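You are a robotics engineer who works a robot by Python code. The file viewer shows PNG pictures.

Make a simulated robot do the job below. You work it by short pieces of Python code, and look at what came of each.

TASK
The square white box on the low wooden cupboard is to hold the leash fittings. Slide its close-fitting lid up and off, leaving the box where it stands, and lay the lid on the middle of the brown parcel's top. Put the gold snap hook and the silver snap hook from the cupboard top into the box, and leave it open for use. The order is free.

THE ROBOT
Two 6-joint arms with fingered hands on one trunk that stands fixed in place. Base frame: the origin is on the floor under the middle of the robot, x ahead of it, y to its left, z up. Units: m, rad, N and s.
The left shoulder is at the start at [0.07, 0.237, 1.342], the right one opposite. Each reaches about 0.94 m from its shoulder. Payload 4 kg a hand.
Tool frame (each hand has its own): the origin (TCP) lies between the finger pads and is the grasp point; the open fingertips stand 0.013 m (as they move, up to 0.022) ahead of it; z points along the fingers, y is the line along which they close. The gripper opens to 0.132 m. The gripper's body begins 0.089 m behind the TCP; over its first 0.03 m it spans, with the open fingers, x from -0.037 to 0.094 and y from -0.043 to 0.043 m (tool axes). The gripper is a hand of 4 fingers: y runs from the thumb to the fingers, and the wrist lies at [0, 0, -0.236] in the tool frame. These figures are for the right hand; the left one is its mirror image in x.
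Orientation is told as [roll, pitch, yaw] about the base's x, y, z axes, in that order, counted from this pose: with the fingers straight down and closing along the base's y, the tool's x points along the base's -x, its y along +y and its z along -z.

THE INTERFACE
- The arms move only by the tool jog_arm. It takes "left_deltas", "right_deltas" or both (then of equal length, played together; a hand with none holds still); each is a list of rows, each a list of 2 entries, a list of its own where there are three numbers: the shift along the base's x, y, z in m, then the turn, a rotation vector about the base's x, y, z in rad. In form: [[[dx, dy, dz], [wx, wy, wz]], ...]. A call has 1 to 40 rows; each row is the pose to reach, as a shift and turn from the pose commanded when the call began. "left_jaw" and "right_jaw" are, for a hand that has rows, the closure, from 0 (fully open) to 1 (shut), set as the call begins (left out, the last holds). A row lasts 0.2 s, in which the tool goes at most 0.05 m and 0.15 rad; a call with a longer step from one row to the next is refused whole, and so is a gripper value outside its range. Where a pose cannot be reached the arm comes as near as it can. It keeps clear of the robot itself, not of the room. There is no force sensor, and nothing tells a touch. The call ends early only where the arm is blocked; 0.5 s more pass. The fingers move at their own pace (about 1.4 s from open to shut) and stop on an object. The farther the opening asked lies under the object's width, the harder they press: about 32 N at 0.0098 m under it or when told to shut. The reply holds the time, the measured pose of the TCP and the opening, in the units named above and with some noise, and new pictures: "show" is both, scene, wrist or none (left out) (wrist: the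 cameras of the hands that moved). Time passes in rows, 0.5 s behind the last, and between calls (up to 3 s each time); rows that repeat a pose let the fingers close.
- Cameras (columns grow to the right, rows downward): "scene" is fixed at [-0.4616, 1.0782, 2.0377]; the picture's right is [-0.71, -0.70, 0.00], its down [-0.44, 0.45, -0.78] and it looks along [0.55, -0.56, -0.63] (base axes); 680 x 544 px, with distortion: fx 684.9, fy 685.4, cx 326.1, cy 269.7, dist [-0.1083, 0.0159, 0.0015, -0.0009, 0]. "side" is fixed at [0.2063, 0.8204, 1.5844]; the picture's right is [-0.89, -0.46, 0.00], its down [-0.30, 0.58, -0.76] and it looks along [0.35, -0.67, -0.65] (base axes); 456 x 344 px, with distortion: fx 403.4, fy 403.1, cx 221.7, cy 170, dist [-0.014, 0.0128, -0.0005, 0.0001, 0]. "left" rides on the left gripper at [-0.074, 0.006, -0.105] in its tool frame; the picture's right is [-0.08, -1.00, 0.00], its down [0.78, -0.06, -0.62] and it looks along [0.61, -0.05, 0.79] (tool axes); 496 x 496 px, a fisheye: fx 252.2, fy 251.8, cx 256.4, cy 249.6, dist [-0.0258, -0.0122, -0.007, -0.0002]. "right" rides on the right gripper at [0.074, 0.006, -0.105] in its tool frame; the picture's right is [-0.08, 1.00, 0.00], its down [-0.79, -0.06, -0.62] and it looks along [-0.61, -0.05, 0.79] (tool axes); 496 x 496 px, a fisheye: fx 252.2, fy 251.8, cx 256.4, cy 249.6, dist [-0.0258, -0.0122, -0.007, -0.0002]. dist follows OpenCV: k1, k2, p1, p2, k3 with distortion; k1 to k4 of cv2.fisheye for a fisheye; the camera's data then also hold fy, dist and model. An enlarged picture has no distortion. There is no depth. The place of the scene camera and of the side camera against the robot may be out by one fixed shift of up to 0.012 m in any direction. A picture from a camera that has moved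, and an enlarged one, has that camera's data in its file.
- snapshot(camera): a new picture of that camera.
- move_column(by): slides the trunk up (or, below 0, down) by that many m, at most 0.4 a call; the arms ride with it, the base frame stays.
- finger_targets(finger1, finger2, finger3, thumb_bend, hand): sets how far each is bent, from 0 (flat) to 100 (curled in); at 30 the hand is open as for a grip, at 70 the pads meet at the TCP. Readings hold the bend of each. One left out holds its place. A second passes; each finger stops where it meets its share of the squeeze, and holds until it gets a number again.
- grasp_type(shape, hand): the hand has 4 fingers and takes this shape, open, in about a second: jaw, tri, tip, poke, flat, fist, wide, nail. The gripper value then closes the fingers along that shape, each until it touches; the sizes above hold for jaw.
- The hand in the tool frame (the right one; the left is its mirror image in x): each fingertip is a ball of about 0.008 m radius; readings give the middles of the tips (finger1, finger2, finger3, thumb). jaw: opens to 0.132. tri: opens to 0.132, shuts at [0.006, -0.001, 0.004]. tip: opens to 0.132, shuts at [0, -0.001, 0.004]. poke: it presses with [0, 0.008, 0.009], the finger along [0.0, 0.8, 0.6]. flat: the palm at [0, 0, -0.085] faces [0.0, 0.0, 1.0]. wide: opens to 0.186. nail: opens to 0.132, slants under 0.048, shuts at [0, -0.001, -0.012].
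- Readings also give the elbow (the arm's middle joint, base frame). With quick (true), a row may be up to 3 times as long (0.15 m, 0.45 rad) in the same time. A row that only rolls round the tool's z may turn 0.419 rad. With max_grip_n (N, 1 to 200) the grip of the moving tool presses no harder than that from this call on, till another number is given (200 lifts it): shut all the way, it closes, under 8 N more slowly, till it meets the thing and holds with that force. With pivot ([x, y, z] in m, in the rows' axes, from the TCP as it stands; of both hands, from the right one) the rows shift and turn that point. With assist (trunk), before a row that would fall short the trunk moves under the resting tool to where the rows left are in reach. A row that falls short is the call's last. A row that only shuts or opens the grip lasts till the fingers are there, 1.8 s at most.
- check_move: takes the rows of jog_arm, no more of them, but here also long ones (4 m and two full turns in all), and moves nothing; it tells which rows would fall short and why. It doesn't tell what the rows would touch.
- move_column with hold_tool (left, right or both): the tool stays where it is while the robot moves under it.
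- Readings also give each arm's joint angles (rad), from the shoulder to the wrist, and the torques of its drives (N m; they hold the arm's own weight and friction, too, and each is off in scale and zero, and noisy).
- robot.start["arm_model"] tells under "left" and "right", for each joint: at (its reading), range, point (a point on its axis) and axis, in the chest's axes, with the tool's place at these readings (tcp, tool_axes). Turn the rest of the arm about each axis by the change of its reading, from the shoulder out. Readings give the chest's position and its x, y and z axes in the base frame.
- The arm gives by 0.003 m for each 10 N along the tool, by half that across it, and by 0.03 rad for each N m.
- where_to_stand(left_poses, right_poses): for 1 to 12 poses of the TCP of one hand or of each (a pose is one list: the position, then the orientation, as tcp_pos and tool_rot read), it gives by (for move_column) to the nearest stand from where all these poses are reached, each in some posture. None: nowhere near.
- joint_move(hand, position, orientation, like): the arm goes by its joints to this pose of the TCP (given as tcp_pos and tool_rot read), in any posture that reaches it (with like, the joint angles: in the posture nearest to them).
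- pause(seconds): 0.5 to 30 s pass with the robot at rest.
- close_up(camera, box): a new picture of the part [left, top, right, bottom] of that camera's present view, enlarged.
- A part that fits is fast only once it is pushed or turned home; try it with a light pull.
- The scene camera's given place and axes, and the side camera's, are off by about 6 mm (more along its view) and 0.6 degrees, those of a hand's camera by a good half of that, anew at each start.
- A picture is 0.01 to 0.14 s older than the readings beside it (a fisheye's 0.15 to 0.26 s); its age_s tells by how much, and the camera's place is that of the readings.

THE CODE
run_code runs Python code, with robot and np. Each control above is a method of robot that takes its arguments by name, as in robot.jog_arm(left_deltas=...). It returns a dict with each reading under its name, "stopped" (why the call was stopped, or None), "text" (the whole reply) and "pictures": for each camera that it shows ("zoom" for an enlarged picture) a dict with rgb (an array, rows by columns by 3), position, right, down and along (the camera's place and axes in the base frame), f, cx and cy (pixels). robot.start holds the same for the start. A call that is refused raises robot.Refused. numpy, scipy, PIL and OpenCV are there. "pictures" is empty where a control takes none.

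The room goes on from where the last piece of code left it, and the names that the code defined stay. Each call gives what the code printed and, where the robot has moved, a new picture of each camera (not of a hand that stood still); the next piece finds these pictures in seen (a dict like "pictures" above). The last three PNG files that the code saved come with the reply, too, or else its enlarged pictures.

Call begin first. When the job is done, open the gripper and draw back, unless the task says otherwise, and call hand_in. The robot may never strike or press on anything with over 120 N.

Request:
begin()

```text
The code runs in /workdir/runs/start0.
time_s: 0.0
left_tcp_pos: [0.4551, 0.5168, 1.1064]
left_tool_rot: [0.001, -0.001, 0.0]
left_finger_gap: 0.1315
left_shape: jaw
left_bend: [30.0, 30.0, 30.0, 30.0]
left_fingertips: [[-0.0236, 0.0746, 0.0054], [-0.0001, 0.0738, 0.0055], [0.0227, 0.0737, 0.0048], [0.0001, -0.0756, 0.0041]]
left_joint angles: [-0.284, 1.939, 0.0, 1.831, -1.286, 1.203, -1.311]
left_joint torques: [12.94, 18.66, 0.22, -1.26, -0.2, 0.01, 0.07]
left_elbow: [0.1354, 0.5713, 1.459]
right_tcp_pos: [0.4356, -0.371, 1.1106]
right_tool_rot: [0.002, -0.002, 0.001]
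right_finger_gap: 0.1314
right_shape: jaw
right_bend: [30.0, 30.0, 30.0, 30.0]
right_fingertips: [[0.0234, 0.0743, 0.0052], [-0.0001, 0.074, 0.0044], [-0.0228, 0.0742, 0.0047], [0.0, -0.075, 0.0047]]
right_joint angles: [-0.396, 2.402, 0.0, 2.15, -1.047, 0.801, 2.11]
right_joint torques: [12.83, 9.8, 0.35, -3.67, 0.09, 0.14, 0.14]
right_elbow: [0.2027, -0.4804, 1.5771]
trunk travel left (down, up): [-0.825, 0.115]
chest position: [0.0006, -0.0009, 1.3432]
chest axes: [[1.0, -0.0001, -0.0003], [0.0001, 1.0, -0.0001], [0.0003, 0.0001, 1.0]]
at 0 s; pictures: scene, right, left, side
```

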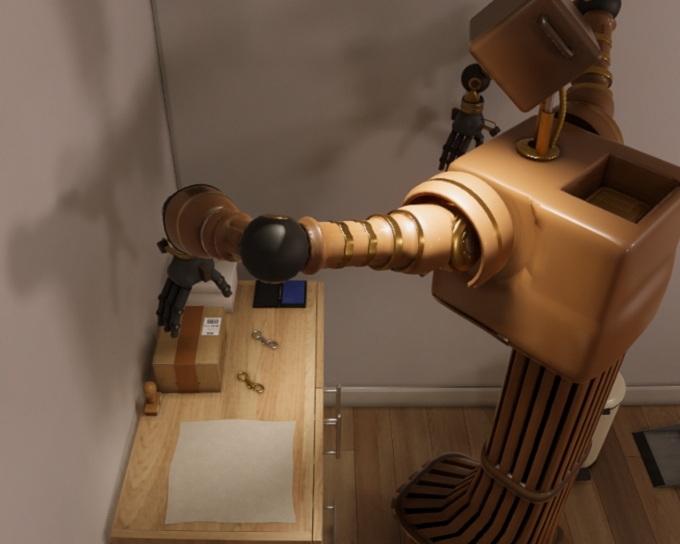

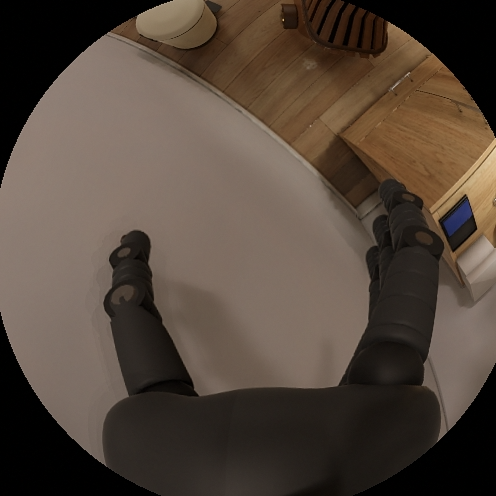

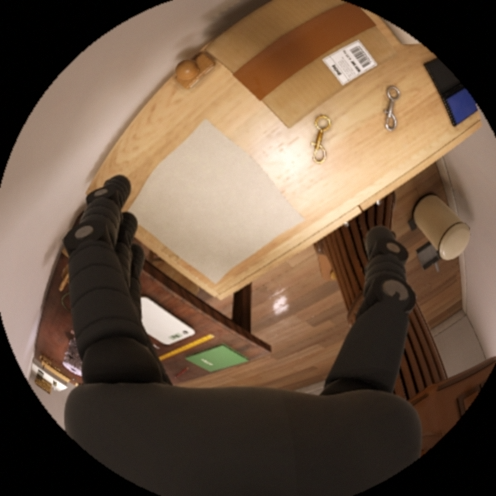

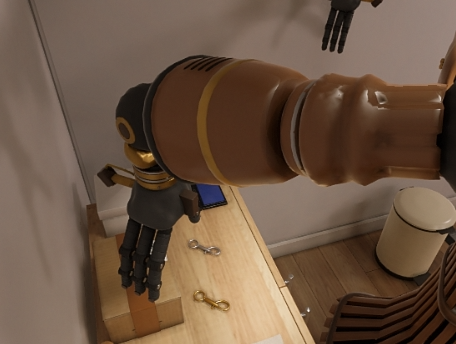

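```python
import json
print(robot.start.keys())
for k,p in robot.start['pictures'].items():
    print(k,{a:(b if a!='rgb' else b.shape) for a,b in p.items()})
print(json.dumps(robot.start['arm_model'],default=str))
r=robot.close_up(camera='scene',box=[130,230,340,430])
print(r['text'])
r=robot.close_up(camera='side',box=[70,150,290,344])
r=robot.close_up(camera='right',box=[400,170,496,320])
```

```text
dict_keys(['stopped', 'text', 'time_s', 'left_tcp_pos', 'left_tool_rot', 'left_finger_gap', 'left_shape', 'left_bend', 'left_fingertips', 'left_joint angles', 'left_joint torques', 'left_elbow', 'right_tcp_pos', 'right_tool_rot', 'right_finger_gap', 'right_shape', 'right_bend', 'right_fingertips', 'right_joint angles', 'right_joint torques', 'right_elbow', 'trunk travel left (down, up)', 'chest position', 'chest axes', 'pictures', 'arm_model'])
scene {'position': array([-0.4616,  1.0782,  2.0377]), 'right': array([-0.7132, -0.701 ,  0.    ]), 'down': array([-0.4388,  0.4464, -0.7799]), 'along': array([ 0.5467, -0.5562, -0.626 ]), 'f': 684.9, 'cx': 326.1, 'cy': 269.7, 'fy': 685.4, 'dist': array([-0.1083,  0.0159,  0.0015, -0.0009,  0.    ]), 'model': 'radial', 'age_s': 0.126, 'rgb': (544, 680, 3)}
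right {'position': array([ 0.3599, -0.3653,  1.215 ]), 'right': array([ 7.78e-02,  9.97e-01, -1.00e-04]), 'down': array([ 0.7848, -0.0612,  0.6167]), 'along': array([ 0.6149, -0.048 , -0.7872]), 'f': 252.2, 'cx': 256.4, 'cy': 249.6, 'fy': 251.8, 'dist': array([-0.0258, -0.0122, -0.007 , -0.0002]), 'model': 'fisheye', 'age_s': 0.165, 'rgb': (496, 496, 3)}
left {'position': array([0.5295, 0.5226, 1.2099]), 'right': array([ 7.73e-02, -9.97e-01, -4.00e-04]), 'down': array([-0.7845, -0.0609,  0.6172]), 'along': array([-0.6153, -0.0474, -0.7869]), 'f': 252.2, 'cx': 256.4, 'cy': 249.6, 'fy': 251.8, 'dist': array([-0.0258, -0.0122, -0.007 , -0.0002]), 'model': 'fisheye', 'age_s': 0.198, 'rgb': (496, 496, 3)}
side {'position': array([0.2063, 0.8204, 1.5844]), 'right': array([-0.8872, -0.4614,  0.    ]), 'down': array([-0.3001,  0.577 , -0.7596]), 'along': array([ 0.3505, -0.6739, -0.6504]), 'f': 403.4, 'cx': 221.7, 'cy': 170.0, 'fy': 403.1, 'dist': array([-0.014 ,  0.0128, -0.0005,  0.0001,  0.    ]), 'model': 'radial', 'age_s': 0.103, 'rgb': (344, 456, 3)}
{"left": {"at": [-0.28484, 1.93924, 0.0, 1.83068, -1.28631, 1.20218, -1.31074], "range": [[-1.15192, 2.96706], [-0.40143, 2.56563], [0.0, 0.0], [0.03491, 2.51327], [-2.86234, 2.86234], [-2.00713, 2.00713], [-3.00197, 3.00197]], "point": [[0.0696, 0.1637, 0.0003], [0.0696, 0.2366, 0.0003], [0.0805, 0.337, 0.0375], [0.1359, 0.571, 0.1154], [0.2452, 0.573, 0.0842], [0.4546, 0.5173, 0.0006], [0.4546, 0.5173, -0.0544]], "axis": [[0.0, -1.0, -0.0001], [0.9598, 0.0, -0.2807], [0.0, 0.0, 0.0], [-0.2619, 0.3602, -0.8954], [-0.9016, 0.2397, 0.3601], [0.257, 0.9664, 0.0001], [-0.0003, -0.0001, 1.0]], "slides": [false, false, false, false, false, false, false], "tcp": [0.4547, 0.5173, -0.2358], "tool_axes": [[-1.0, -0.0001, -0.0003], [-0.0001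, 1.0, 0.0001], [0.0003, 0.0001, -1.0]]}, "right": {"at": [-0.39636, 2.40122, 0.0, 2.15025, -1.04702, 0.80093, 2.10993], "range": [[-1.15192, 2.96706], [-0.40143, 2.56563], [0.0, 0.0], [0.03491, 2.51327], [-2.86234, 2.86234], [-2.00713, 2.00713], [-3.00197, 3.00197]], "point": [[0.0696, -0.1638, 0.0003], [0.0696, -0.2368, 0.0003], [0.1003, -0.3093, 0.0735], [0.2006, -0.4786, 0.2323], [0.2911, -0.4558, 0.1674], [0.4342, -0.37, 0.0058], [0.4342, -0.37, -0.0492]], "axis": [[0.0, -1.0, -0.0001], [-0.9226, 0.0, 0.3858], [0.0, 0.0, 0.0], [0.2603, 0.7381, 0.6224], [0.616, 0.3694, -0.6957], [-0.5137, 0.858, 0.0008], [0.0, 0.001, -1.0]], "slides": [false, false, false, false, false, false, false], "tcp": [0.4342, -0.3698, -0.2305], "tool_axes": [[-1.0, -0.0003, 0.0], [-0.0003, 1.0, 0.001], [0.0, 0.001, -1.0]]}}
2.69 times; it has an f, cx and cy of its own
at 0 s; pictures: 002_zoom.png, 003_zoom.png, 004_zoom.png
```

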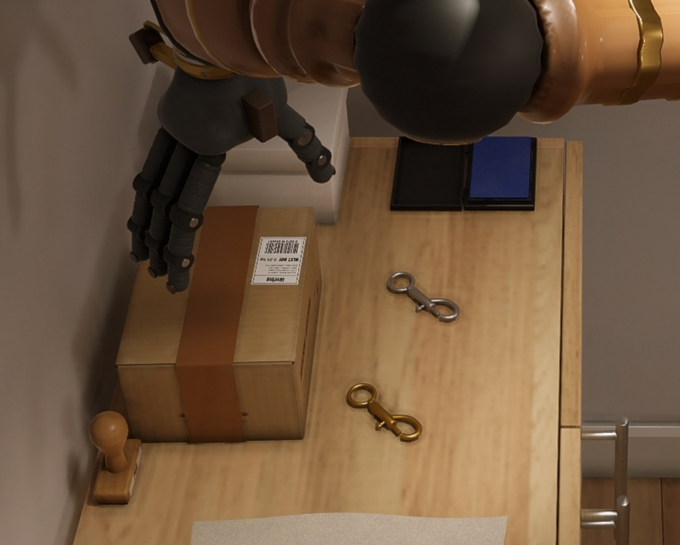

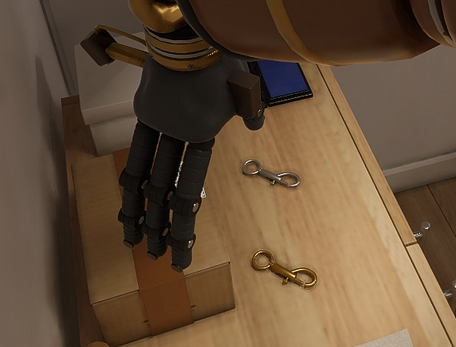

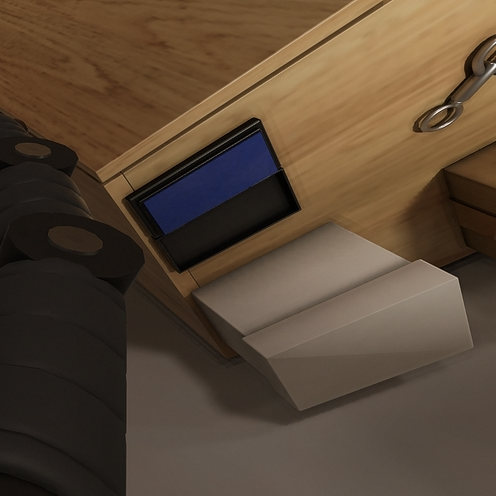

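```python
import cv2, os
from PIL import Image
from scipy.spatial.transform import Rotation as Rot
from scipy.optimize import least_squares
np.set_printoptions(precision=4,suppress=True)
def Kmat(p): return np.array([[p['f'],0,p['cx']],[0,p.get('fy',p['f']),p['cy']],[0,0,1.]])
def Rc(p):
    R=np.array([p['right'],p['down'],p['along']],float).T
    U,_,Vt=np.linalg.svd(R); return U@Vt
def ray(p,uv):
    uv=np.array(uv,float).reshape(1,1,2)
    m=p.get('model')
    if m=='fisheye':
        x=(uv[0,0,0]-p['cx'])/p['f']; y=(uv[0,0,1]-p['cy'])/p['fy']
        td=np.hypot(x,y); th=td; k=p['dist']
        for _ in range(30):
            th=td/(1+k[0]*th**2+k[1]*th**4+k[2]*th**6+k[3]*th**8)
        d=np.array([np.sin(th)*x/max(td,1e-9),np.sin(th)*y/max(td,1e-9),np.cos(th)])
    elif m=='radial':
        n=cv2.undistortPoints(uv,Kmat(p),np.array(p['dist']))[0,0]; d=np.array([n[0],n[1],1.])
    else:
        d=np.array([(uv[0,0,0]-p['cx'])/p['f'],(uv[0,0,1]-p['cy'])/p.get('fy',p['f']),1.])
    d=Rc(p)@d
    return np.array(p['position'],float),d/np.linalg.norm(d)
def proj(p,X):
    X=np.atleast_2d(np.array(X,float)); c=(X-np.array(p['position']))@Rc(p)
    m=p.get('model')
    if m=='fisheye':
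        r=np.hypot(c[:,0],c[:,1]); th=np.arctan2(r,c[:,2]); k=p['dist']
        td=th*(1+k[0]*th**2+k[1]*th**4+k[2]*th**6+k[3]*th**8)
        x=td*c[:,0]/np.maximum(r,1e-9); y=td*c[:,1]/np.maximum(r,1e-9)
        return np.stack([p['f']*x+p['cx'],p['fy']*y+p['cy']],1)
    if m=='radial':
        return cv2.projectPoints(c,np.zeros(3),np.zeros(3),Kmat(p),np.array(p['dist']))[0][:,0]
    return np.stack([p['f']*c[:,0]/c[:,2]+p['cx'],p.get('fy',p['f'])*c[:,1]/c[:,2]+p['cy']],1)
def tri(*obs):
    A=np.zeros((3,3));b=np.zeros(3);rs=[ray(p,uv) for p,uv in obs]
    for o,d in rs:
        M=np.eye(3)-np.outer(d,d);A+=M;b+=M@o
    X=np.linalg.solve(A,b)
    return X,np.array([np.linalg.norm(np.cross(X-o,d)) for o,d in rs])
def onz(p,uv,z):
    o,d=ray(p,uv); return o+d*(z-o[2])/d[2]
def zoom(cam,box):
    return robot.close_up(camera=cam,box=[int(b) for b in box])['pictures']['zoom']
S=robot.start['pictures']
zs=zoom('scene',[130,230,340,430]); zd=zoom('side',[70,150,290,344]); zl=zoom('left',[280,30,440,190]); zr=zoom('right',[400,170,496,320])
print({a:(b if a!='rgb' else b.shape) for a,b in zs.items()})
print('gold ring',tri((zs,(361,395)),(zd,(262,259)),(S['left'],(322.5,122.5))))
print('silver ring',tri((zs,(400,282)),(zd,(251,167)),(S['left'],(392.5,92)),(zr,(438,116))))
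print(os.listdir('.'))
```

```text
{'position': array([-0.4616,  1.0782,  2.0377]), 'right': array([-0.7132, -0.701 ,  0.    ]), 'down': array([-0.4388,  0.4464, -0.7799]), 'along': array([ 0.5467, -0.5562, -0.626 ]), 'f': 1845.5, 'cx': 588.7, 'cy': 107.9, 'age_s': 0.126, 'rgb': (545, 680, 3)}
gold ring (array([0.4782, 0.4106, 0.7992]), array([0.0037, 0.0043, 0.0006]))
silver ring (array([0.5664, 0.2898, 0.7956]), array([0.0024, 0.0039, 0.0015, 0.0019]))
['now.json', '.link', '.new', '.mark', '.shown', 'printed.txt', 'pics']
at 0 s; pictures: 006_zoom.png, 007_zoom.png, 008_zoom.png
```

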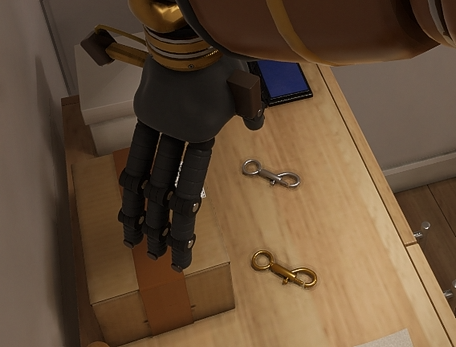

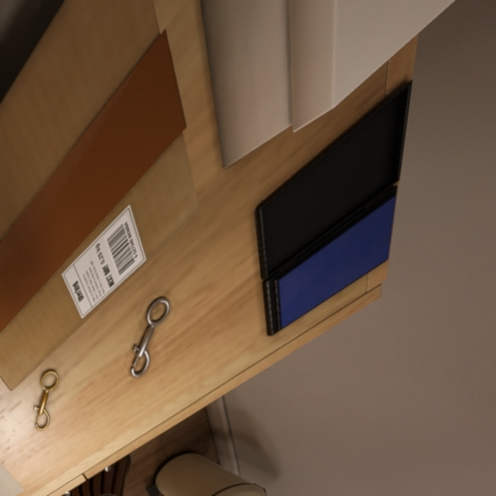

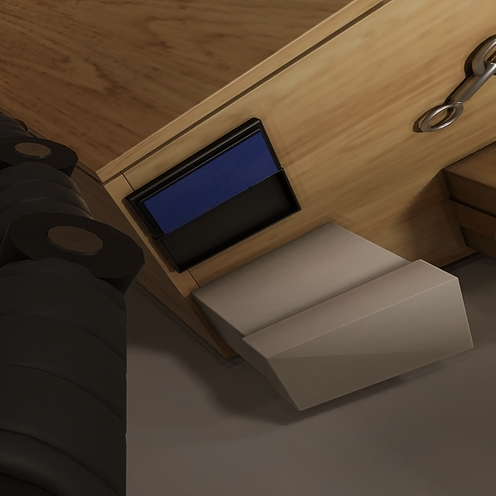

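```python
print('base bottom FL',tri((zr,(328,223)),(zl,(225,167)),(zs,(335,224))))
print('lid low FL',tri((zr,(421,260)),(zl,(294,131))))
print('lid top FL',tri((zr,(458,277)),(zl,(333,108))))
z0=0.793
print('base FR',onz(zr,(193,292),z0),'FL',onz(zr,(328,223),z0))
zt=tri((zr,(458,277)),(zl,(333,108)))[0][2]
for uv in [(458,277),(267,359),(300,410),(472,347)]: print('lid top',onz(zr,uv,zt))
print('parcel top near-front',tri((zs,(301,363)),(zd,(230,261)),(zl,(10,389))))
print('parcel top near-back',tri((zs,(117,364)),(zd,(91,303))))
print('parcel bottom near-front',tri((zs,(304,438)),(zd,(234,308))))
print('parcel top far-front',tri((zs,(314,207)),(zl,(198,207))))
for uv in [(582,141),(582,540),(350,138),(75,540),(390,210),(536,210),(536,138),(398,138)]: print('cupboard',uv,onz(zs,uv,z0))
print('stamp',onz(zs,(115,490),z0))
```

```text
base bottom FL (array([0.6806, 0.2797, 0.7922]), array([0.0035, 0.0013, 0.0027]))
lid low FL (array([0.674 , 0.2803, 0.8685]), array([0.0015, 0.0015]))
lid top FL (array([0.6731, 0.2797, 0.8949]), array([0.001, 0.001]))
base FR [0.7749 0.1943 0.793 ] FL [0.6844 0.2814 0.793 ]
lid top [0.6744 0.2806 0.8949]
lid top [0.7753 0.1857 0.8949]
lid top [0.8694 0.2804 0.8949]
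lid top [0.7722 0.3767 0.8949]
parcel top near-front (array([0.4756, 0.4753, 0.8891]), array([0.002 , 0.0034, 0.0038]))
parcel top near-back (array([0.5727, 0.5871, 0.901 ]), array([0.0031, 0.0031]))
parcel bottom near-front (array([0.4753, 0.479 , 0.798 ]), array([0.0026, 0.0026]))
parcel top far-front (array([0.6257, 0.3398, 0.8834]), array([0.001, 0.001]))
cupboard (582, 141) [0.5914 0.0169 0.793 ]
cupboard (582, 540) [0.2258 0.3868 0.793 ]
cupboard (350, 138) [0.7696 0.1852 0.793 ]
cupboard (75, 540) [0.5274 0.6833 0.793 ]
cupboard (390, 210) [0.653  0.2299 0.793 ]
cupboard (536, 210) [0.5481 0.1267 0.793 ]
cupboard (536, 138) [0.6296 0.0475 0.793 ]
cupboard (398, 138) [0.7335 0.1496 0.793 ]
stamp [0.5483 0.6295 0.793 ]
at 0 s; pictures: none, as the robot has not moved
```

```python
a=np.radians(-45.3); U=np.array([np.cos(a),np.sin(a),0]); V=np.array([-np.sin(a),np.cos(a),0]); Z=np.array([0,0,1.])
def uv_(X): X=np.array(X); return np.array([X@U,X@V,X[2]])
def W(u,v,z): return u*U+v*V+z*Z
for uv in [(350,408),(470,407),(640,404)]: print('floor/wall',uv_(onz(S['scene'],uv,0)))
for uv in [(275,257),(370,237)]: print('floor/wall side',uv_(onz(S['side'],uv,0)))
for uv in [(120,33),(220,85),(300,155),(355,208)]: print('floor/wall right',uv_(onz(S['right'],uv,0)))
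# corner line
def hor(p,uv):
    o,d=ray(p,uv); return o,d
o1,d1=hor(S['scene'],(165,100)); o2,d2=hor(S['side'],(55,100))
t=np.linalg.solve(np.array([d1[:2],-d2[:2]]).T,(o2-o1)[:2]); print('corner',uv_(o1+t[0]*d1))
o2,d2=hor(S['right'],(443,410))
t=np.linalg.solve(np.array([d1[:2],-d2[:2]]).T,(o2-o1)[:2]); print('corner',uv_(o1+t[0]*d1))
for k in ['left_tcp_pos','right_tcp_pos','left_elbow','right_elbow']: print(k,uv_(robot.start[k]))
for k in S: Image.fromarray(S[k]['rgb']).resize((S[k]['rgb'].shape[1]*2,S[k]['rgb'].shape[0]*2),Image.LANCZOS).save(f'big_{k}.png') if k!='side' else None
```

```text
floor/wall [0.6063 0.3334 0.    ]
floor/wall [ 0.6065 -0.127   0.    ]
floor/wall [ 0.6072 -0.803   0.    ]
floor/wall side [ 0.636   0.1214 -0.    ]
floor/wall side [ 0.608 -0.387  0.   ]
floor/wall right [ 0.634  -0.8018  0.    ]
floor/wall right [ 0.6182 -0.1298  0.    ]
floor/wall right [0.6388 0.394  0.    ]
floor/wall right [0.6314 0.8514 0.    ]
corner [0.7728 0.8975 1.1828]
corner [0.6444 0.8653 1.2416]
left_tcp_pos [-0.0472  0.687   1.1064]
right_tcp_pos [0.5701 0.0487 1.1106]
left_elbow [-0.3108  0.4981  1.459 ]
right_elbow [ 0.484  -0.1938  1.5771]
at 0 s; pictures: big_scene.png, big_right.png, big_left.png
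```

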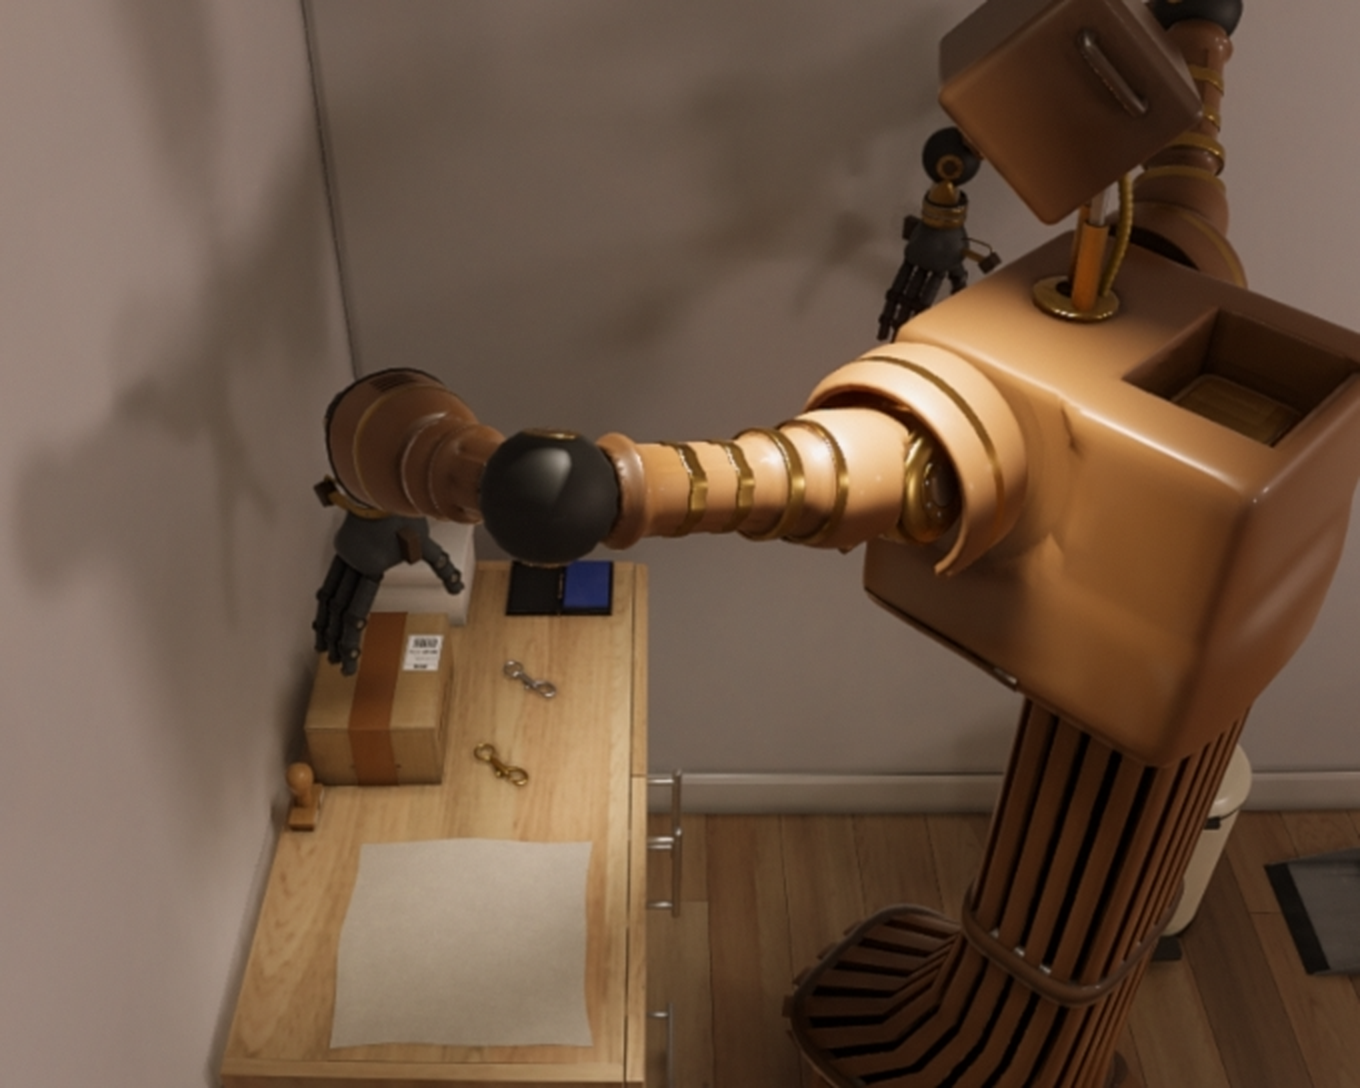

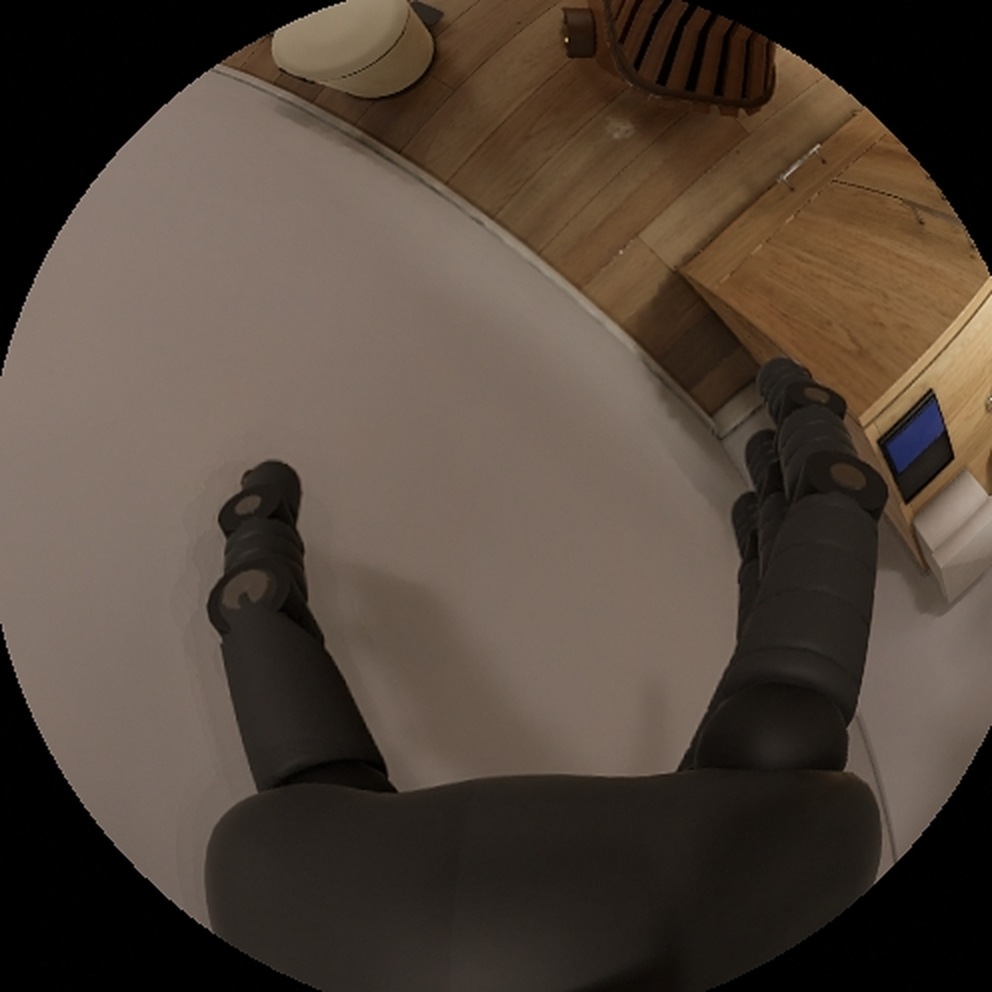

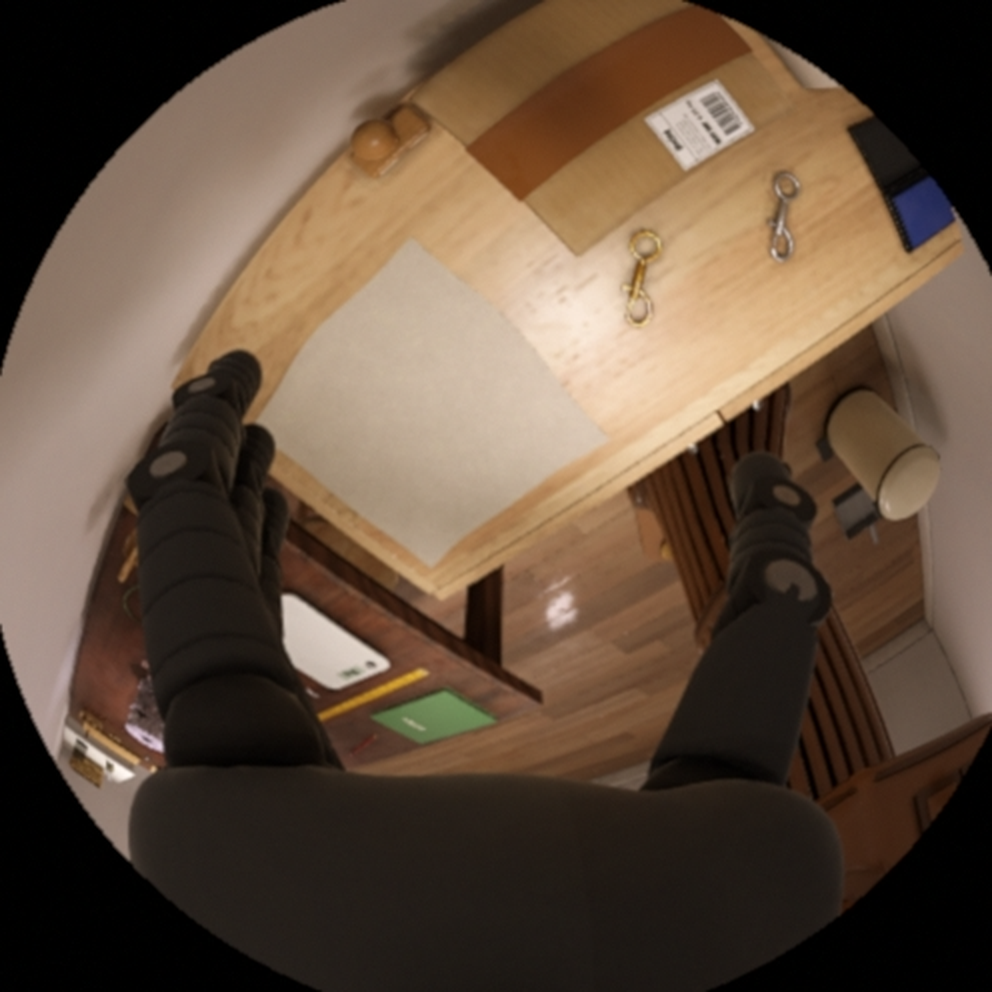

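```python
AM=robot.start['arm_model']
def fk(hand,q,chest):
    m=AM[hand]; R=np.eye(3); t=np.zeros(3); pts=[]
    for i in range(7):
        p=np.array(m['point'][i]); ax=np.array(m['axis'][i],float)
        pts.append(R@p+t+chest)
        if np.linalg.norm(ax)<0.5: continue
        Ri=Rot.from_rotvec(ax/np.linalg.norm(ax)*(q[i]-m['at'][i])).as_matrix()
        t=R@(p-Ri@p)+t; R=R@Ri
    return R@np.array(m['tcp'])+t+chest, R@np.array(m['tool_axes']).T, np.array(pts)
R0=np.diag([-1.,1,-1])
def rpy2R(r): return Rot.from_euler('xyz',r).as_matrix()@R0
def R2rpy(R): return Rot.from_matrix(R@R0.T).as_euler('xyz')
def ik(hand,pos,R,chest,q0):
    m=AM[hand]; idx=[0,1,3,4,5,6]; lo=np.array(m['range'])[idx,0]; hi=np.array(m['range'])[idx,1]
    def full(x): q=np.zeros(7); q[idx]=x; return q
    def f(x):
        p,Rr,_=fk(hand,full(x),chest)
        return np.r_[p-pos,0.2*Rot.from_matrix(Rr@R.T).as_rotvec()]
    s=least_squares(f,np.clip(np.array(q0)[idx],lo+1e-4,hi-1e-4),bounds=(lo,hi))
    return full(s.x),np.linalg.norm(s.fun)
def allik(hand,pos,R,chest,n=40):
    out=[]; rg=np.array(AM[hand]['range']); rs=np.random.RandomState(0)
    for _ in range(n):
        q,e=ik(hand,pos,R,chest,rs.uniform(rg[:,0],rg[:,1]))
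        if e<1e-3 and not any(np.abs(q-o).max()<0.05 for o in out): out.append(q)
    return out
def mkR(zdir,ydir):
    z=np.array(zdir,float); z/=np.linalg.norm(z); y=np.array(ydir,float); y=y-z*(y@z); y/=np.linalg.norm(y)
    return np.array([np.cross(y,z),y,z]).T
def RL(lean): l=np.radians(lean); return mkR(-Z*np.cos(l)+V*np.sin(l),-U)
def RRt(pitch): l=np.radians(pitch); return mkR(V*np.cos(l)-Z*np.sin(l),-U)
print('right tool x',uv_(RRt(20)[:,0]),'left tool x',uv_(RL(10)[:,0]))
for cz in [1.243,1.143,1.05]:
    ch=np.array([0,0,cz]); print('chest',cz)
    for lean in [5,10,15]:
        for q in allik('left',W(0.343,0.746,0.88),RL(lean),ch,15):
            _,_,pts=fk('left',q,ch); print(' L',lean,q,'elbow',uv_(pts[3]),'wrist',uv_(pts[5]))
    for pitch in [10,20]:
        for q in allik('right',W(0.343,0.70,0.835),RRt(pitch),ch,15):
            _,_,pts=fk('right',q,ch); print(' R',pitch,q,'elbow',uv_(pts[3]),'wrist',uv_(pts[5]))
```

```text
right tool x [ 0.     -0.342  -0.9397] left tool x [ 0.     -0.9848 -0.1736]
chest 1.243
 L 5 [ 1.2065  0.0434  0.      0.3686 -0.0434 -1.5113  2.3121] elbow [0.113  0.4726 1.1451] wrist [0.343  0.7253 1.1155]
 L 10 [ 1.074   0.0237  0.      0.6247 -0.1086 -1.572   2.3239] elbow [0.1069 0.4564 1.1001] wrist [0.343  0.7049 1.1128]
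 L 15 [ 0.9915  0.0021  0.      0.7724 -0.1816 -1.5756  2.3313] elbow [0.1034 0.4419 1.0734] wrist [0.343  0.6848 1.1083]
chest 1.143
 L 5 [ 1.2448  0.0452  0.      0.5839 -0.045  -1.7645  2.2985] elbow [0.115  0.4755 1.0584] wrist [0.343  0.7253 1.1155]
 L 10 [ 1.1554  0.0247  0.      0.7578 -0.1123 -1.785   2.2981] elbow [0.1141 0.4642 1.0275] wrist [0.343  0.7049 1.1128]
 L 15 [ 1.0853  0.0022  0.      0.8861 -0.1858 -1.7796  2.293 ] elbow [0.1136 0.4522 1.0038] wrist [0.343  0.6848 1.1083]
chest 1.05
 L 5 [ 1.3981  0.0449  0.      0.5466 -0.0534 -1.88    2.2892] elbow [0.1213 0.4817 1.0197] wrist [0.343  0.7253 1.1155]
 L 10 [ 1.3043  0.0245  0.      0.7354 -0.12   -1.9103  2.2805] elbow [0.1235 0.4736 0.9863] wrist [0.343  0.7049 1.1128]
 L 15 [ 1.2328  0.0022  0.      0.8727 -0.1932 -1.9113  2.2665] elbow [0.1254 0.4642 0.9611] wrist [0.343  0.6848 1.1083]
at 0 s; pictures: none, as the robot has not moved
```

```python
st=robot.start
def q_of(r,h): return np.array(r[h+'_joint angles'])
def hand_pts(hand,p,R):
    s=1 if hand=='right' else -1
    loc=[[x*s,y,z] for x in(-0.04,0.04) for y in(-0.085,0.085) for z in(0.013,-0.06)]+[[0.1*s,0.02,-0.105],[0.1*s,-0.02,-0.105]]
    return p+np.array(loc)@R.T
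def simjoint(hand,q0,q1,ch,n=11):
    for t in np.linspace(0,1,n):
        q=q0+(q1-q0)*t; p,R,pts=fk(hand,q,ch); H=np.array([uv_(x) for x in hand_pts(hand,p,R)])
        print(round(t,2),'tcp',uv_(p),'zdir',R[:,2].round(2),'elb',uv_(pts[3]).round(2),'wr',uv_(pts[5]).round(2),'max u,v',H[:,:2].max(0).round(3),'minz',H[:,2].min().round(3))
ch=np.array(st['chest position'])
tp=W(0.0,0.60,1.10)
sol=allik('left',tp,RL(0),ch,40)
for q in sol: print(q)
for q in sol:
    if q[1]<1.57 and abs(q[4])<1.6:
        print('to',q); simjoint('left',q_of(st,'left'),q,ch)
for pitch in [0,10,20]:
    l=np.radians(pitch)
    print('right hold', robot.where_to_stand(right_poses=[list(W(0.343,0.70,0.835))+list(R2rpy(mkR(V*np.cos(l)-Z*np.sin(l),U)))])['text'])
```

```text
[-0.3092  2.0698  0.      2.1026 -1.2927  1.0551 -0.2533]
[-0.309   2.0699  0.      2.1028  1.8489 -1.0551  2.8885]
solution.py:74: UserWarning: Gimbal lock detected. Setting third angle to zero since it is not possible to uniquely determine all angles.
right hold by: None
right hold by: None
right hold by: None
at 0 s; pictures: scene, side
```

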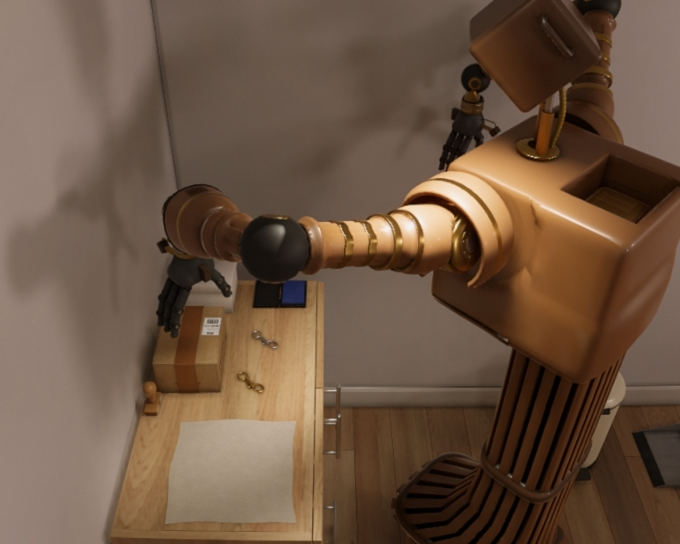

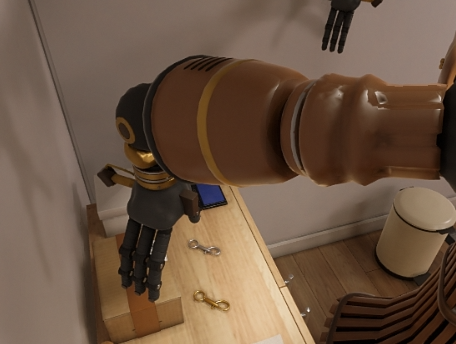

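```python
import warnings; warnings.filterwarnings('ignore')
qs=q_of(st,'left')
def evalpath(hand,q0,q1,ch,n=25):
    P=[];mv=-9;mu=-9;mz=9
    for t in np.linspace(0,1,n):
        p,R,pts=fk(hand,q0+(q1-q0)*t,ch); P.append(p)
        H=np.array([uv_(x) for x in hand_pts(hand,p,R)]); mv=max(mv,H[:,1].max(),uv_(pts[5])[1]+0.07); mu=max(mu,H[:,0].max(),uv_(pts[5])[0]+0.07,uv_(pts[3])[0]+0.07); mz=min(mz,H[:,2].min())
    P=np.array(P); d=P[-1]-P[0]; L=max(np.linalg.norm(d),1e-6); d/=L
    s=np.clip((P-P[0])@d,0,L); dev=np.linalg.norm(P-P[0]-np.outer(s,d),axis=1).max()
    return dict(dev=round(dev,3),maxu=round(mu,3),maxv=round(mv,3),minz=round(mz,3),sink=round(min(P[0,2],P[-1,2])-P[:,2].min(),3))
for A in [np.array([0.33,0.48,1.10]),np.array([0.33,0.45,1.15])]:
  for RA in [R0, rpy2R([0,-0.6,0])]:
    qa,e=ik('left',A,RA,ch,qs); print('A',A,RA[:,2],qa,e)
    for B,lean in [(W(0.1,0.60,1.05),30),(W(0.1,0.62,1.10),45),(W(0.05,0.62,1.0),20)]:
        for sg in (1,-1):
            l=np.radians(lean); RB=mkR(-Z*np.cos(l)+V*np.sin(l),-U*sg)
            qb,e=ik('left',B,RB,ch,[0.3,0.3,0,1.8,0,-1.5,2.3 if sg>0 else -0.8])
            if e<1e-3: print('   ',uv_(B),lean,sg,qb,evalpath('left',qa,qb,ch))
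```

```text
A [0.33 0.48 1.1 ] [ 0.  0. -1.] [-0.0415  1.571   0.      2.125  -1.5725  1.7498 -1.0147] 0.05669417996654075
    [0.1  0.62 1.1 ] 45 1 [ 0.2132  0.0821  0.      2.34   -0.4746 -1.9134  2.0462] {'dev': np.float64(0.303), 'maxu': np.float64(0.276), 'maxv': np.float64(0.766), 'minz': np.float64(1.042), 'sink': np.float64(0.014)}
    [0.1  0.62 1.1 ] 45 -1 [ 0.2135  0.0822  0.      2.3399 -0.4745 -1.9136 -1.0954] {'dev': np.float64(0.303), 'maxu': np.float64(0.282), 'maxv': np.float64(0.752), 'minz': np.float64(1.039), 'sink': np.float64(0.014)}
    [0.05 0.62 1.  ] 20 1 [ 0.1143  0.5927  0.      2.1644  0.3789 -1.9933  2.5638] {'dev': np.float64(0.363), 'maxu': np.float64(0.251), 'maxv': np.float64(0.828), 'minz': np.float64(0.974), 'sink': np.float64(0.0)}
    [0.05 0.62 1.  ] 20 -1 [ 0.1146  0.5927  0.      2.1641  0.3789 -1.9933 -0.5779] {'dev': np.float64(0.363), 'maxu': np.float64(0.259), 'maxv': np.float64(0.829), 'minz': np.float64(0.974), 'sink': np.float64(0.0)}
A [0.33 0.48 1.1 ] [ 0.5646  0.     -0.8253] [-0.1699  1.5713  0.      2.5133 -2.16    1.6246 -0.4947] 0.12608420968348955
    [0.1  0.62 1.1 ] 45 1 [ 0.2132  0.0821  0.      2.34   -0.4746 -1.9134  2.0462] {'dev': np.float64(0.345), 'maxu': np.float64(0.264), 'maxv': np.float64(0.735), 'minz': np.float64(1.028), 'sink': np.float64(0.016)}
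    [0.1  0.62 1.1 ] 45 -1 [ 0.2135  0.0822  0.      2.3399 -0.4745 -1.9136 -1.0954] {'dev': np.float64(0.345), 'maxu': np.float64(0.274), 'maxv': np.float64(0.723), 'minz': np.float64(1.033), 'sink': np.float64(0.016)}
    [0.05 0.62 1.  ] 20 1 [ 0.1143  0.5927  0.      2.1644  0.3789 -1.9933  2.5638] {'dev': np.float64(0.36), 'maxu': np.float64(0.258), 'maxv': np.float64(0.799), 'minz': np.float64(0.974), 'sink': np.float64(0.0)}
    [0.05 0.62 1.  ] 20 -1 [ 0.1146  0.5927  0.      2.1641  0.3789 -1.9933 -0.5779] {'dev': np.float64(0.36), 'maxu': np.float64(0.263), 'maxv': np.float64(0.798), 'minz': np.float64(0.974), 'sink': np.float64(0.0)}
A [0.33 0.45 1.15] [ 0.  0. -1.] [ 0.133   1.571   0.      2.2203 -1.4734  1.8476 -0.9138] 0.04576742146712725
    [0.1  0.62 1.1 ] 45 1 [ 0.2132  0.0821  0.      2.34   -0.4746 -1.9134  2.0462] {'dev': np.float64(0.351), 'maxu': np.float64(0.27), 'maxv': np.float64(0.757), 'minz': np.float64(1.063), 'sink': np.float64(0.0)}
    [0.1  0.62 1.1 ] 45 -1 [ 0.2135  0.0822  0.      2.3399 -0.4745 -1.9136 -1.0954] {'dev': np.float64(0.352), 'maxu': np.float64(0.283), 'maxv': np.float64(0.748), 'minz': np.float64(1.063), 'sink': np.float64(0.0)}
    [0.05 0.62 1.  ] 20 1 [ 0.1143  0.5927  0.      2.1644  0.3789 -1.9933  2.5638] {'dev': np.float64(0.365), 'maxu': np.float64(0.256), 'maxv': np.float64(0.824), 'minz': np.float64(0.974), 'sink': np.float64(0.0)}
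    [0.05 0.62 1.  ] 20 -1 [ 0.1146  0.5927  0.      2.1641  0.3789 -1.9933 -0.5779] {'dev': np.float64(0.365), 'maxu': np.float64(0.264), 'maxv': np.float64(0.823), 'minz': np.float64(0.974), 'sink': np.float64(0.0)}
A [0.33 0.45 1.15] [ 0.5646  0.     -0.8253] [ 0.1236  1.5712  0.      2.5133 -1.8591  1.7182 -0.58  ] 0.11367673470568701
    [0.1  0.62 1.1 ] 45 1 [ 0.2132  0.0821  0.      2.34   -0.4746 -1.9134  2.0462] {'dev': np.float64(0.379), 'maxu': np.float64(0.269), 'maxv': np.float64(0.735), 'minz': np.float64(1.063), 'sink': np.float64(0.0)}
    [0.1  0.62 1.1 ] 45 -1 [ 0.2135  0.0822  0.      2.3399 -0.4745 -1.9136 -1.0954] {'dev': np.float64(0.379), 'maxu': np.float64(0.277), 'maxv': np.float64(0.725), 'minz': np.float64(1.063), 'sink': np.float64(0.0)}
    [0.05 0.62 1.  ] 20 1 [ 0.1143  0.5927  0.      2.1644  0.3789 -1.9933  2.5638] {'dev': np.float64(0.348), 'maxu': np.float64(0.264), 'maxv': np.float64(0.802), 'minz': np.float64(0.974), 'sink': np.float64(0.0)}
    [0.05 0.62 1.  ] 20 -1 [ 0.1146  0.5927  0.      2.1641  0.3789 -1.9933 -0.5779] {'dev': np.float64(0.348), 'maxu': np.float64(0.27), 'maxv': np.float64(0.803), 'minz': np.float64(0.974), 'sink': np.float64(0.0)}
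at 0 s; pictures: none, as the robot has not moved
```

```python
def RLf(lean,yaw=0):
    l=np.radians(lean); R=mkR(-Z*np.cos(l)+V*np.sin(l),U); return Rot.from_rotvec(Z*np.radians(yaw)).as_matrix()@R
B=W(0.15,0.66,1.02); qb,e=ik('left',B,RLf(25),ch,[0.3,0.3,0,1.8,0,-1.5,-0.8]); print(qb,e)
Q=[qs,np.array([-0.35,1.65,0,2.2,-1.0,0.6,-1.2]),np.array([-0.25,1.2,0,2.25,-0.6,-0.3,-1.1]),np.array([-0.05,0.7,0,2.2,-0.2,-1.2,-0.9]),qb]
for q0,q1 in zip(Q[:-1],Q[1:]):
    print(evalpath('left',q0,q1,ch)); simjoint('left',q0,q1,ch,4)
```

```text
[ 0.3798  0.1946  0.      1.9312 -0.1177 -1.9862 -0.899 ] 1.6427465315061735e-07
{'dev': np.float64(0.029), 'maxu': np.float64(0.207), 'maxv': np.float64(0.775), 'minz': np.float64(1.006), 'sink': np.float64(0.019)}
0.0 tcp [-0.0467  0.6867  1.1076] zdir [ 0. -0. -1.] elb [-0.31  0.5   1.46] wr [-0.05  0.69  1.34] max u,v [0.042 0.775] minz 1.095
0.33 tcp [0.0207 0.6233 1.0749] zdir [ 0.1  -0.26 -0.96] elb [-0.32  0.5   1.43] wr [-0.04  0.65  1.3 ] max u,v [0.11  0.721] minz 1.036
0.67 tcp [0.0823 0.5571 1.0695] zdir [ 0.19 -0.5  -0.84] elb [-0.33  0.5   1.39] wr [-0.03  0.61  1.27] max u,v [0.166 0.67 ] minz 1.009
1.0 tcp [0.1335 0.4962 1.0879] zdir [ 0.28 -0.69 -0.67] elb [-0.34  0.49  1.36] wr [-0.03  0.56  1.25] max u,v [0.207 0.62 ] minz 1.011
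{'dev': np.float64(0.045), 'maxu': np.float64(0.235), 'maxv': np.float64(0.701), 'minz': np.float64(1.011), 'sink': np.float64(0.0)}
0.0 tcp [0.1335 0.4962 1.0879] zdir [ 0.28 -0.69 -0.67] elb [-0.34  0.49  1.36] wr [-0.03  0.56  1.25] max u,v [0.207 0.62 ] minz 1.011
0.33 tcp [0.1869 0.5269 1.1445] zdir [ 0.56 -0.74 -0.37] elb [-0.36  0.48  1.31] wr [-0.03  0.56  1.23] max u,v [0.235 0.641] minz 1.056
0.67 tcp [0.2034 0.579  1.1963] zdir [ 0.79 -0.6  -0.09] elb [-0.36  0.47  1.26] wr [-0.03  0.55  1.22] max u,v [0.229 0.664] minz 1.109
1.0 tcp [0.1867 0.6385 1.2235] zdir [ 0.94 -0.32  0.07] elb [-0.36  0.45  1.21] wr [-0.02  0.53  1.21] max u,v [0.232 0.701] minz 1.126
{'dev': np.float64(0.054), 'maxu': np.float64(0.232), 'maxv': np.float64(0.795), 'minz': np.float64(1.049), 'sink': np.float64(0.0)}
0.0 tcp [0.1867 0.6385 1.2235] zdir [ 0.94 -0.32  0.07] elb [-0.36  0.45  1.21] wr [-0.02  0.53  1.21] max u,v [0.232 0.701] minz 1.126
0.33 tcp [0.1455 0.7054 1.2206] zdir [0.99 0.04 0.1 ] elb [-0.34  0.43  1.16] wr [-0.01  0.53  1.2 ] max u,v [0.219 0.77 ] minz 1.124
0.67 tcp [0.1026 0.7429 1.1786] zdir [ 0.94  0.33 -0.05] elb [-0.31  0.41  1.11] wr [0.   0.53 1.19] max u,v [0.193 0.795] minz 1.088
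1.0 tcp [0.0772 0.7417 1.1112] zdir [ 0.82  0.48 -0.32] elb [-0.27  0.39  1.07] wr [0.02 0.52 1.19] max u,v [0.171 0.79 ] minz 1.049
{'dev': np.float64(0.04), 'maxu': np.float64(0.235), 'maxv': np.float64(0.793), 'minz': np.float64(0.989), 'sink': np.float64(0.0)}
0.0 tcp [0.0772 0.7417 1.1112] zdir [ 0.82  0.48 -0.32] elb [-0.27  0.39  1.07] wr [0.02 0.52 1.19] max u,v [0.171 0.79 ] minz 1.049
0.33 tcp [0.0729 0.743  1.0696] zdir [ 0.65  0.54 -0.53] elb [-0.21  0.39  1.04] wr [0.06 0.54 1.2 ] max u,v [0.165 0.788] minz 1.019
0.67 tcp [0.0996 0.7138 1.034 ] zdir [ 0.48  0.47 -0.74] elb [-0.13  0.38  1.03] wr [0.1  0.56 1.21] max u,v [0.187 0.756] minz 0.994
1.0 tcp [0.15 0.66 1.02] zdir [ 0.3   0.3  -0.91] elb [-0.06  0.38  1.03] wr [0.15 0.56 1.23] max u,v [0.235 0.702] minz 0.991
at 0 s; pictures: none, as the robot has not moved
```

```python
last=st
def show(r,h='left'):
    p=np.array(r[h+'_tcp_pos'])
    print('t',r['time_s'],'stop',r['stopped'],h,'pos',p,'uv',uv_(p),'rot',r[h+'_tool_rot'],'gap',r[h+'_finger_gap'],'q',r[h+'_joint angles'],'chestz',r['chest position'][2])
def jm(hand,q):
    global last
    p,R,_=fk(hand,q,np.array(last['chest position']))
    last=robot.joint_move(hand=hand,position=[float(x) for x in p],orientation=[float(x) for x in R2rpy(R)],like=[float(x) for x in q])
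    show(last,hand); return last
jm('left',Q[1]); print(last['text'])
if np.abs(q_of(last,'left')-Q[1]).max()<0.3: jm('left',Q[2])
```

```text
t 1.7 stop None left pos [0.4475 0.2542 1.0874] uv [0.1341 0.4969 1.0874] rot [-0.828, -0.15, 0.243] gap 0.1316 q [-0.358, 1.674, 0.0, 2.203, -0.979, 0.583, -1.206] chestz 1.3433
time_s: 1.7
left_tcp_pos: [0.4475, 0.2542, 1.0874]
left_tool_rot: [-0.828, -0.15, 0.243]
left_finger_gap: 0.1316
left_shape: jaw
left_bend: [30.0, 30.0, 30.0, 30.0]
left_fingertips: [[-0.0236, 0.0746, 0.0054], [-0.0001, 0.0738, 0.0055], [0.0227, 0.0737, 0.0048], [0.0001, -0.0756, 0.0041]]
left_joint angles: [-0.358, 1.674, 0.0, 2.203, -0.979, 0.583, -1.206]
left_joint torques: [10.91, 15.41, 0.05, 1.24, 0.25, -0.31, 0.03]
left_elbow: [0.1131, 0.5917, 1.3672]
right_tcp_pos: [0.4359, -0.371, 1.1102]
right_tool_rot: [0.002, -0.002, 0.001]
right_finger_gap: 0.1314
right_shape: jaw
right_bend: [30.0, 30.0, 30.0, 30.0]
right_fingertips: [[0.0234, 0.0743, 0.0052], [-0.0001, 0.074, 0.0044], [-0.0228, 0.0742, 0.0047], [0.0, -0.075, 0.0047]]
right_joint angles: [-0.398, 2.403, 0.0, 2.149, -1.045, 0.799, 2.108]
right_joint torques: [12.21, 8.86, 0.31, -3.83, 0.09, 0.08, 0.05]
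right_elbow: [0.2021, -0.4753, 1.5758]
trunk travel left (down, up): [-0.825, 0.115]
chest position: [0.0006, -0.0009, 1.3433]
chest axes: [[1.0, -0.0001, -0.0003], [0.0001, 1.0, -0.0001], [0.0003, 0.0001, 1.0]]
t 3.8 stop None left pos [0.586  0.3167 1.2226] uv [0.1871 0.6393 1.2226] rot [-1.644, 0.329, 1.219] gap 0.1316 q [-0.244, 1.196, 0.0, 2.251, -0.564, -0.3, -1.136] chestz 1.3437
at 4 s; pictures: scene, left, side
```

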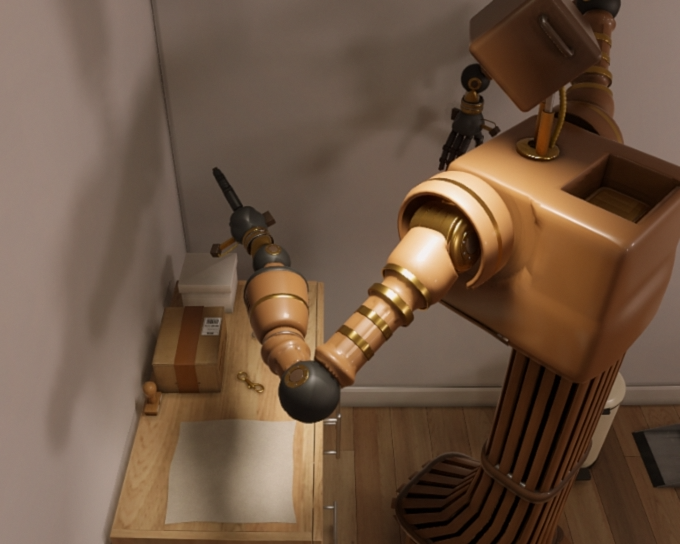

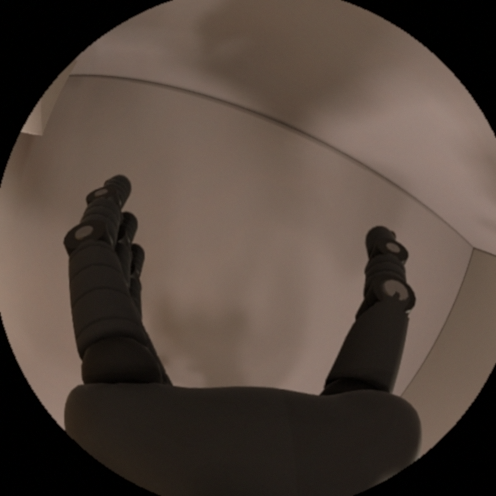

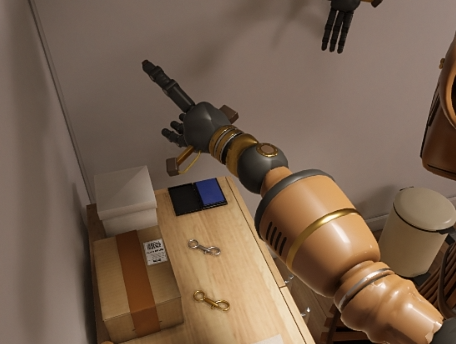

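```python
P2=dict(seen)
ref_s=zoom('scene',[140,235,270,345]); ref_d=zoom('side',[80,150,180,250]); ref_d2=zoom('side',[80,215,240,344])
def save(p,name,k=1):
    im=Image.fromarray(p['rgb']); im.resize((im.width*k,im.height*k),Image.LANCZOS).save(name)
save(ref_s,'a.png',2); save(ref_d,'b.png',2); save(ref_d2,'c.png',2)
```

```text
at 4 s; pictures: a.png, b.png, c.png
```

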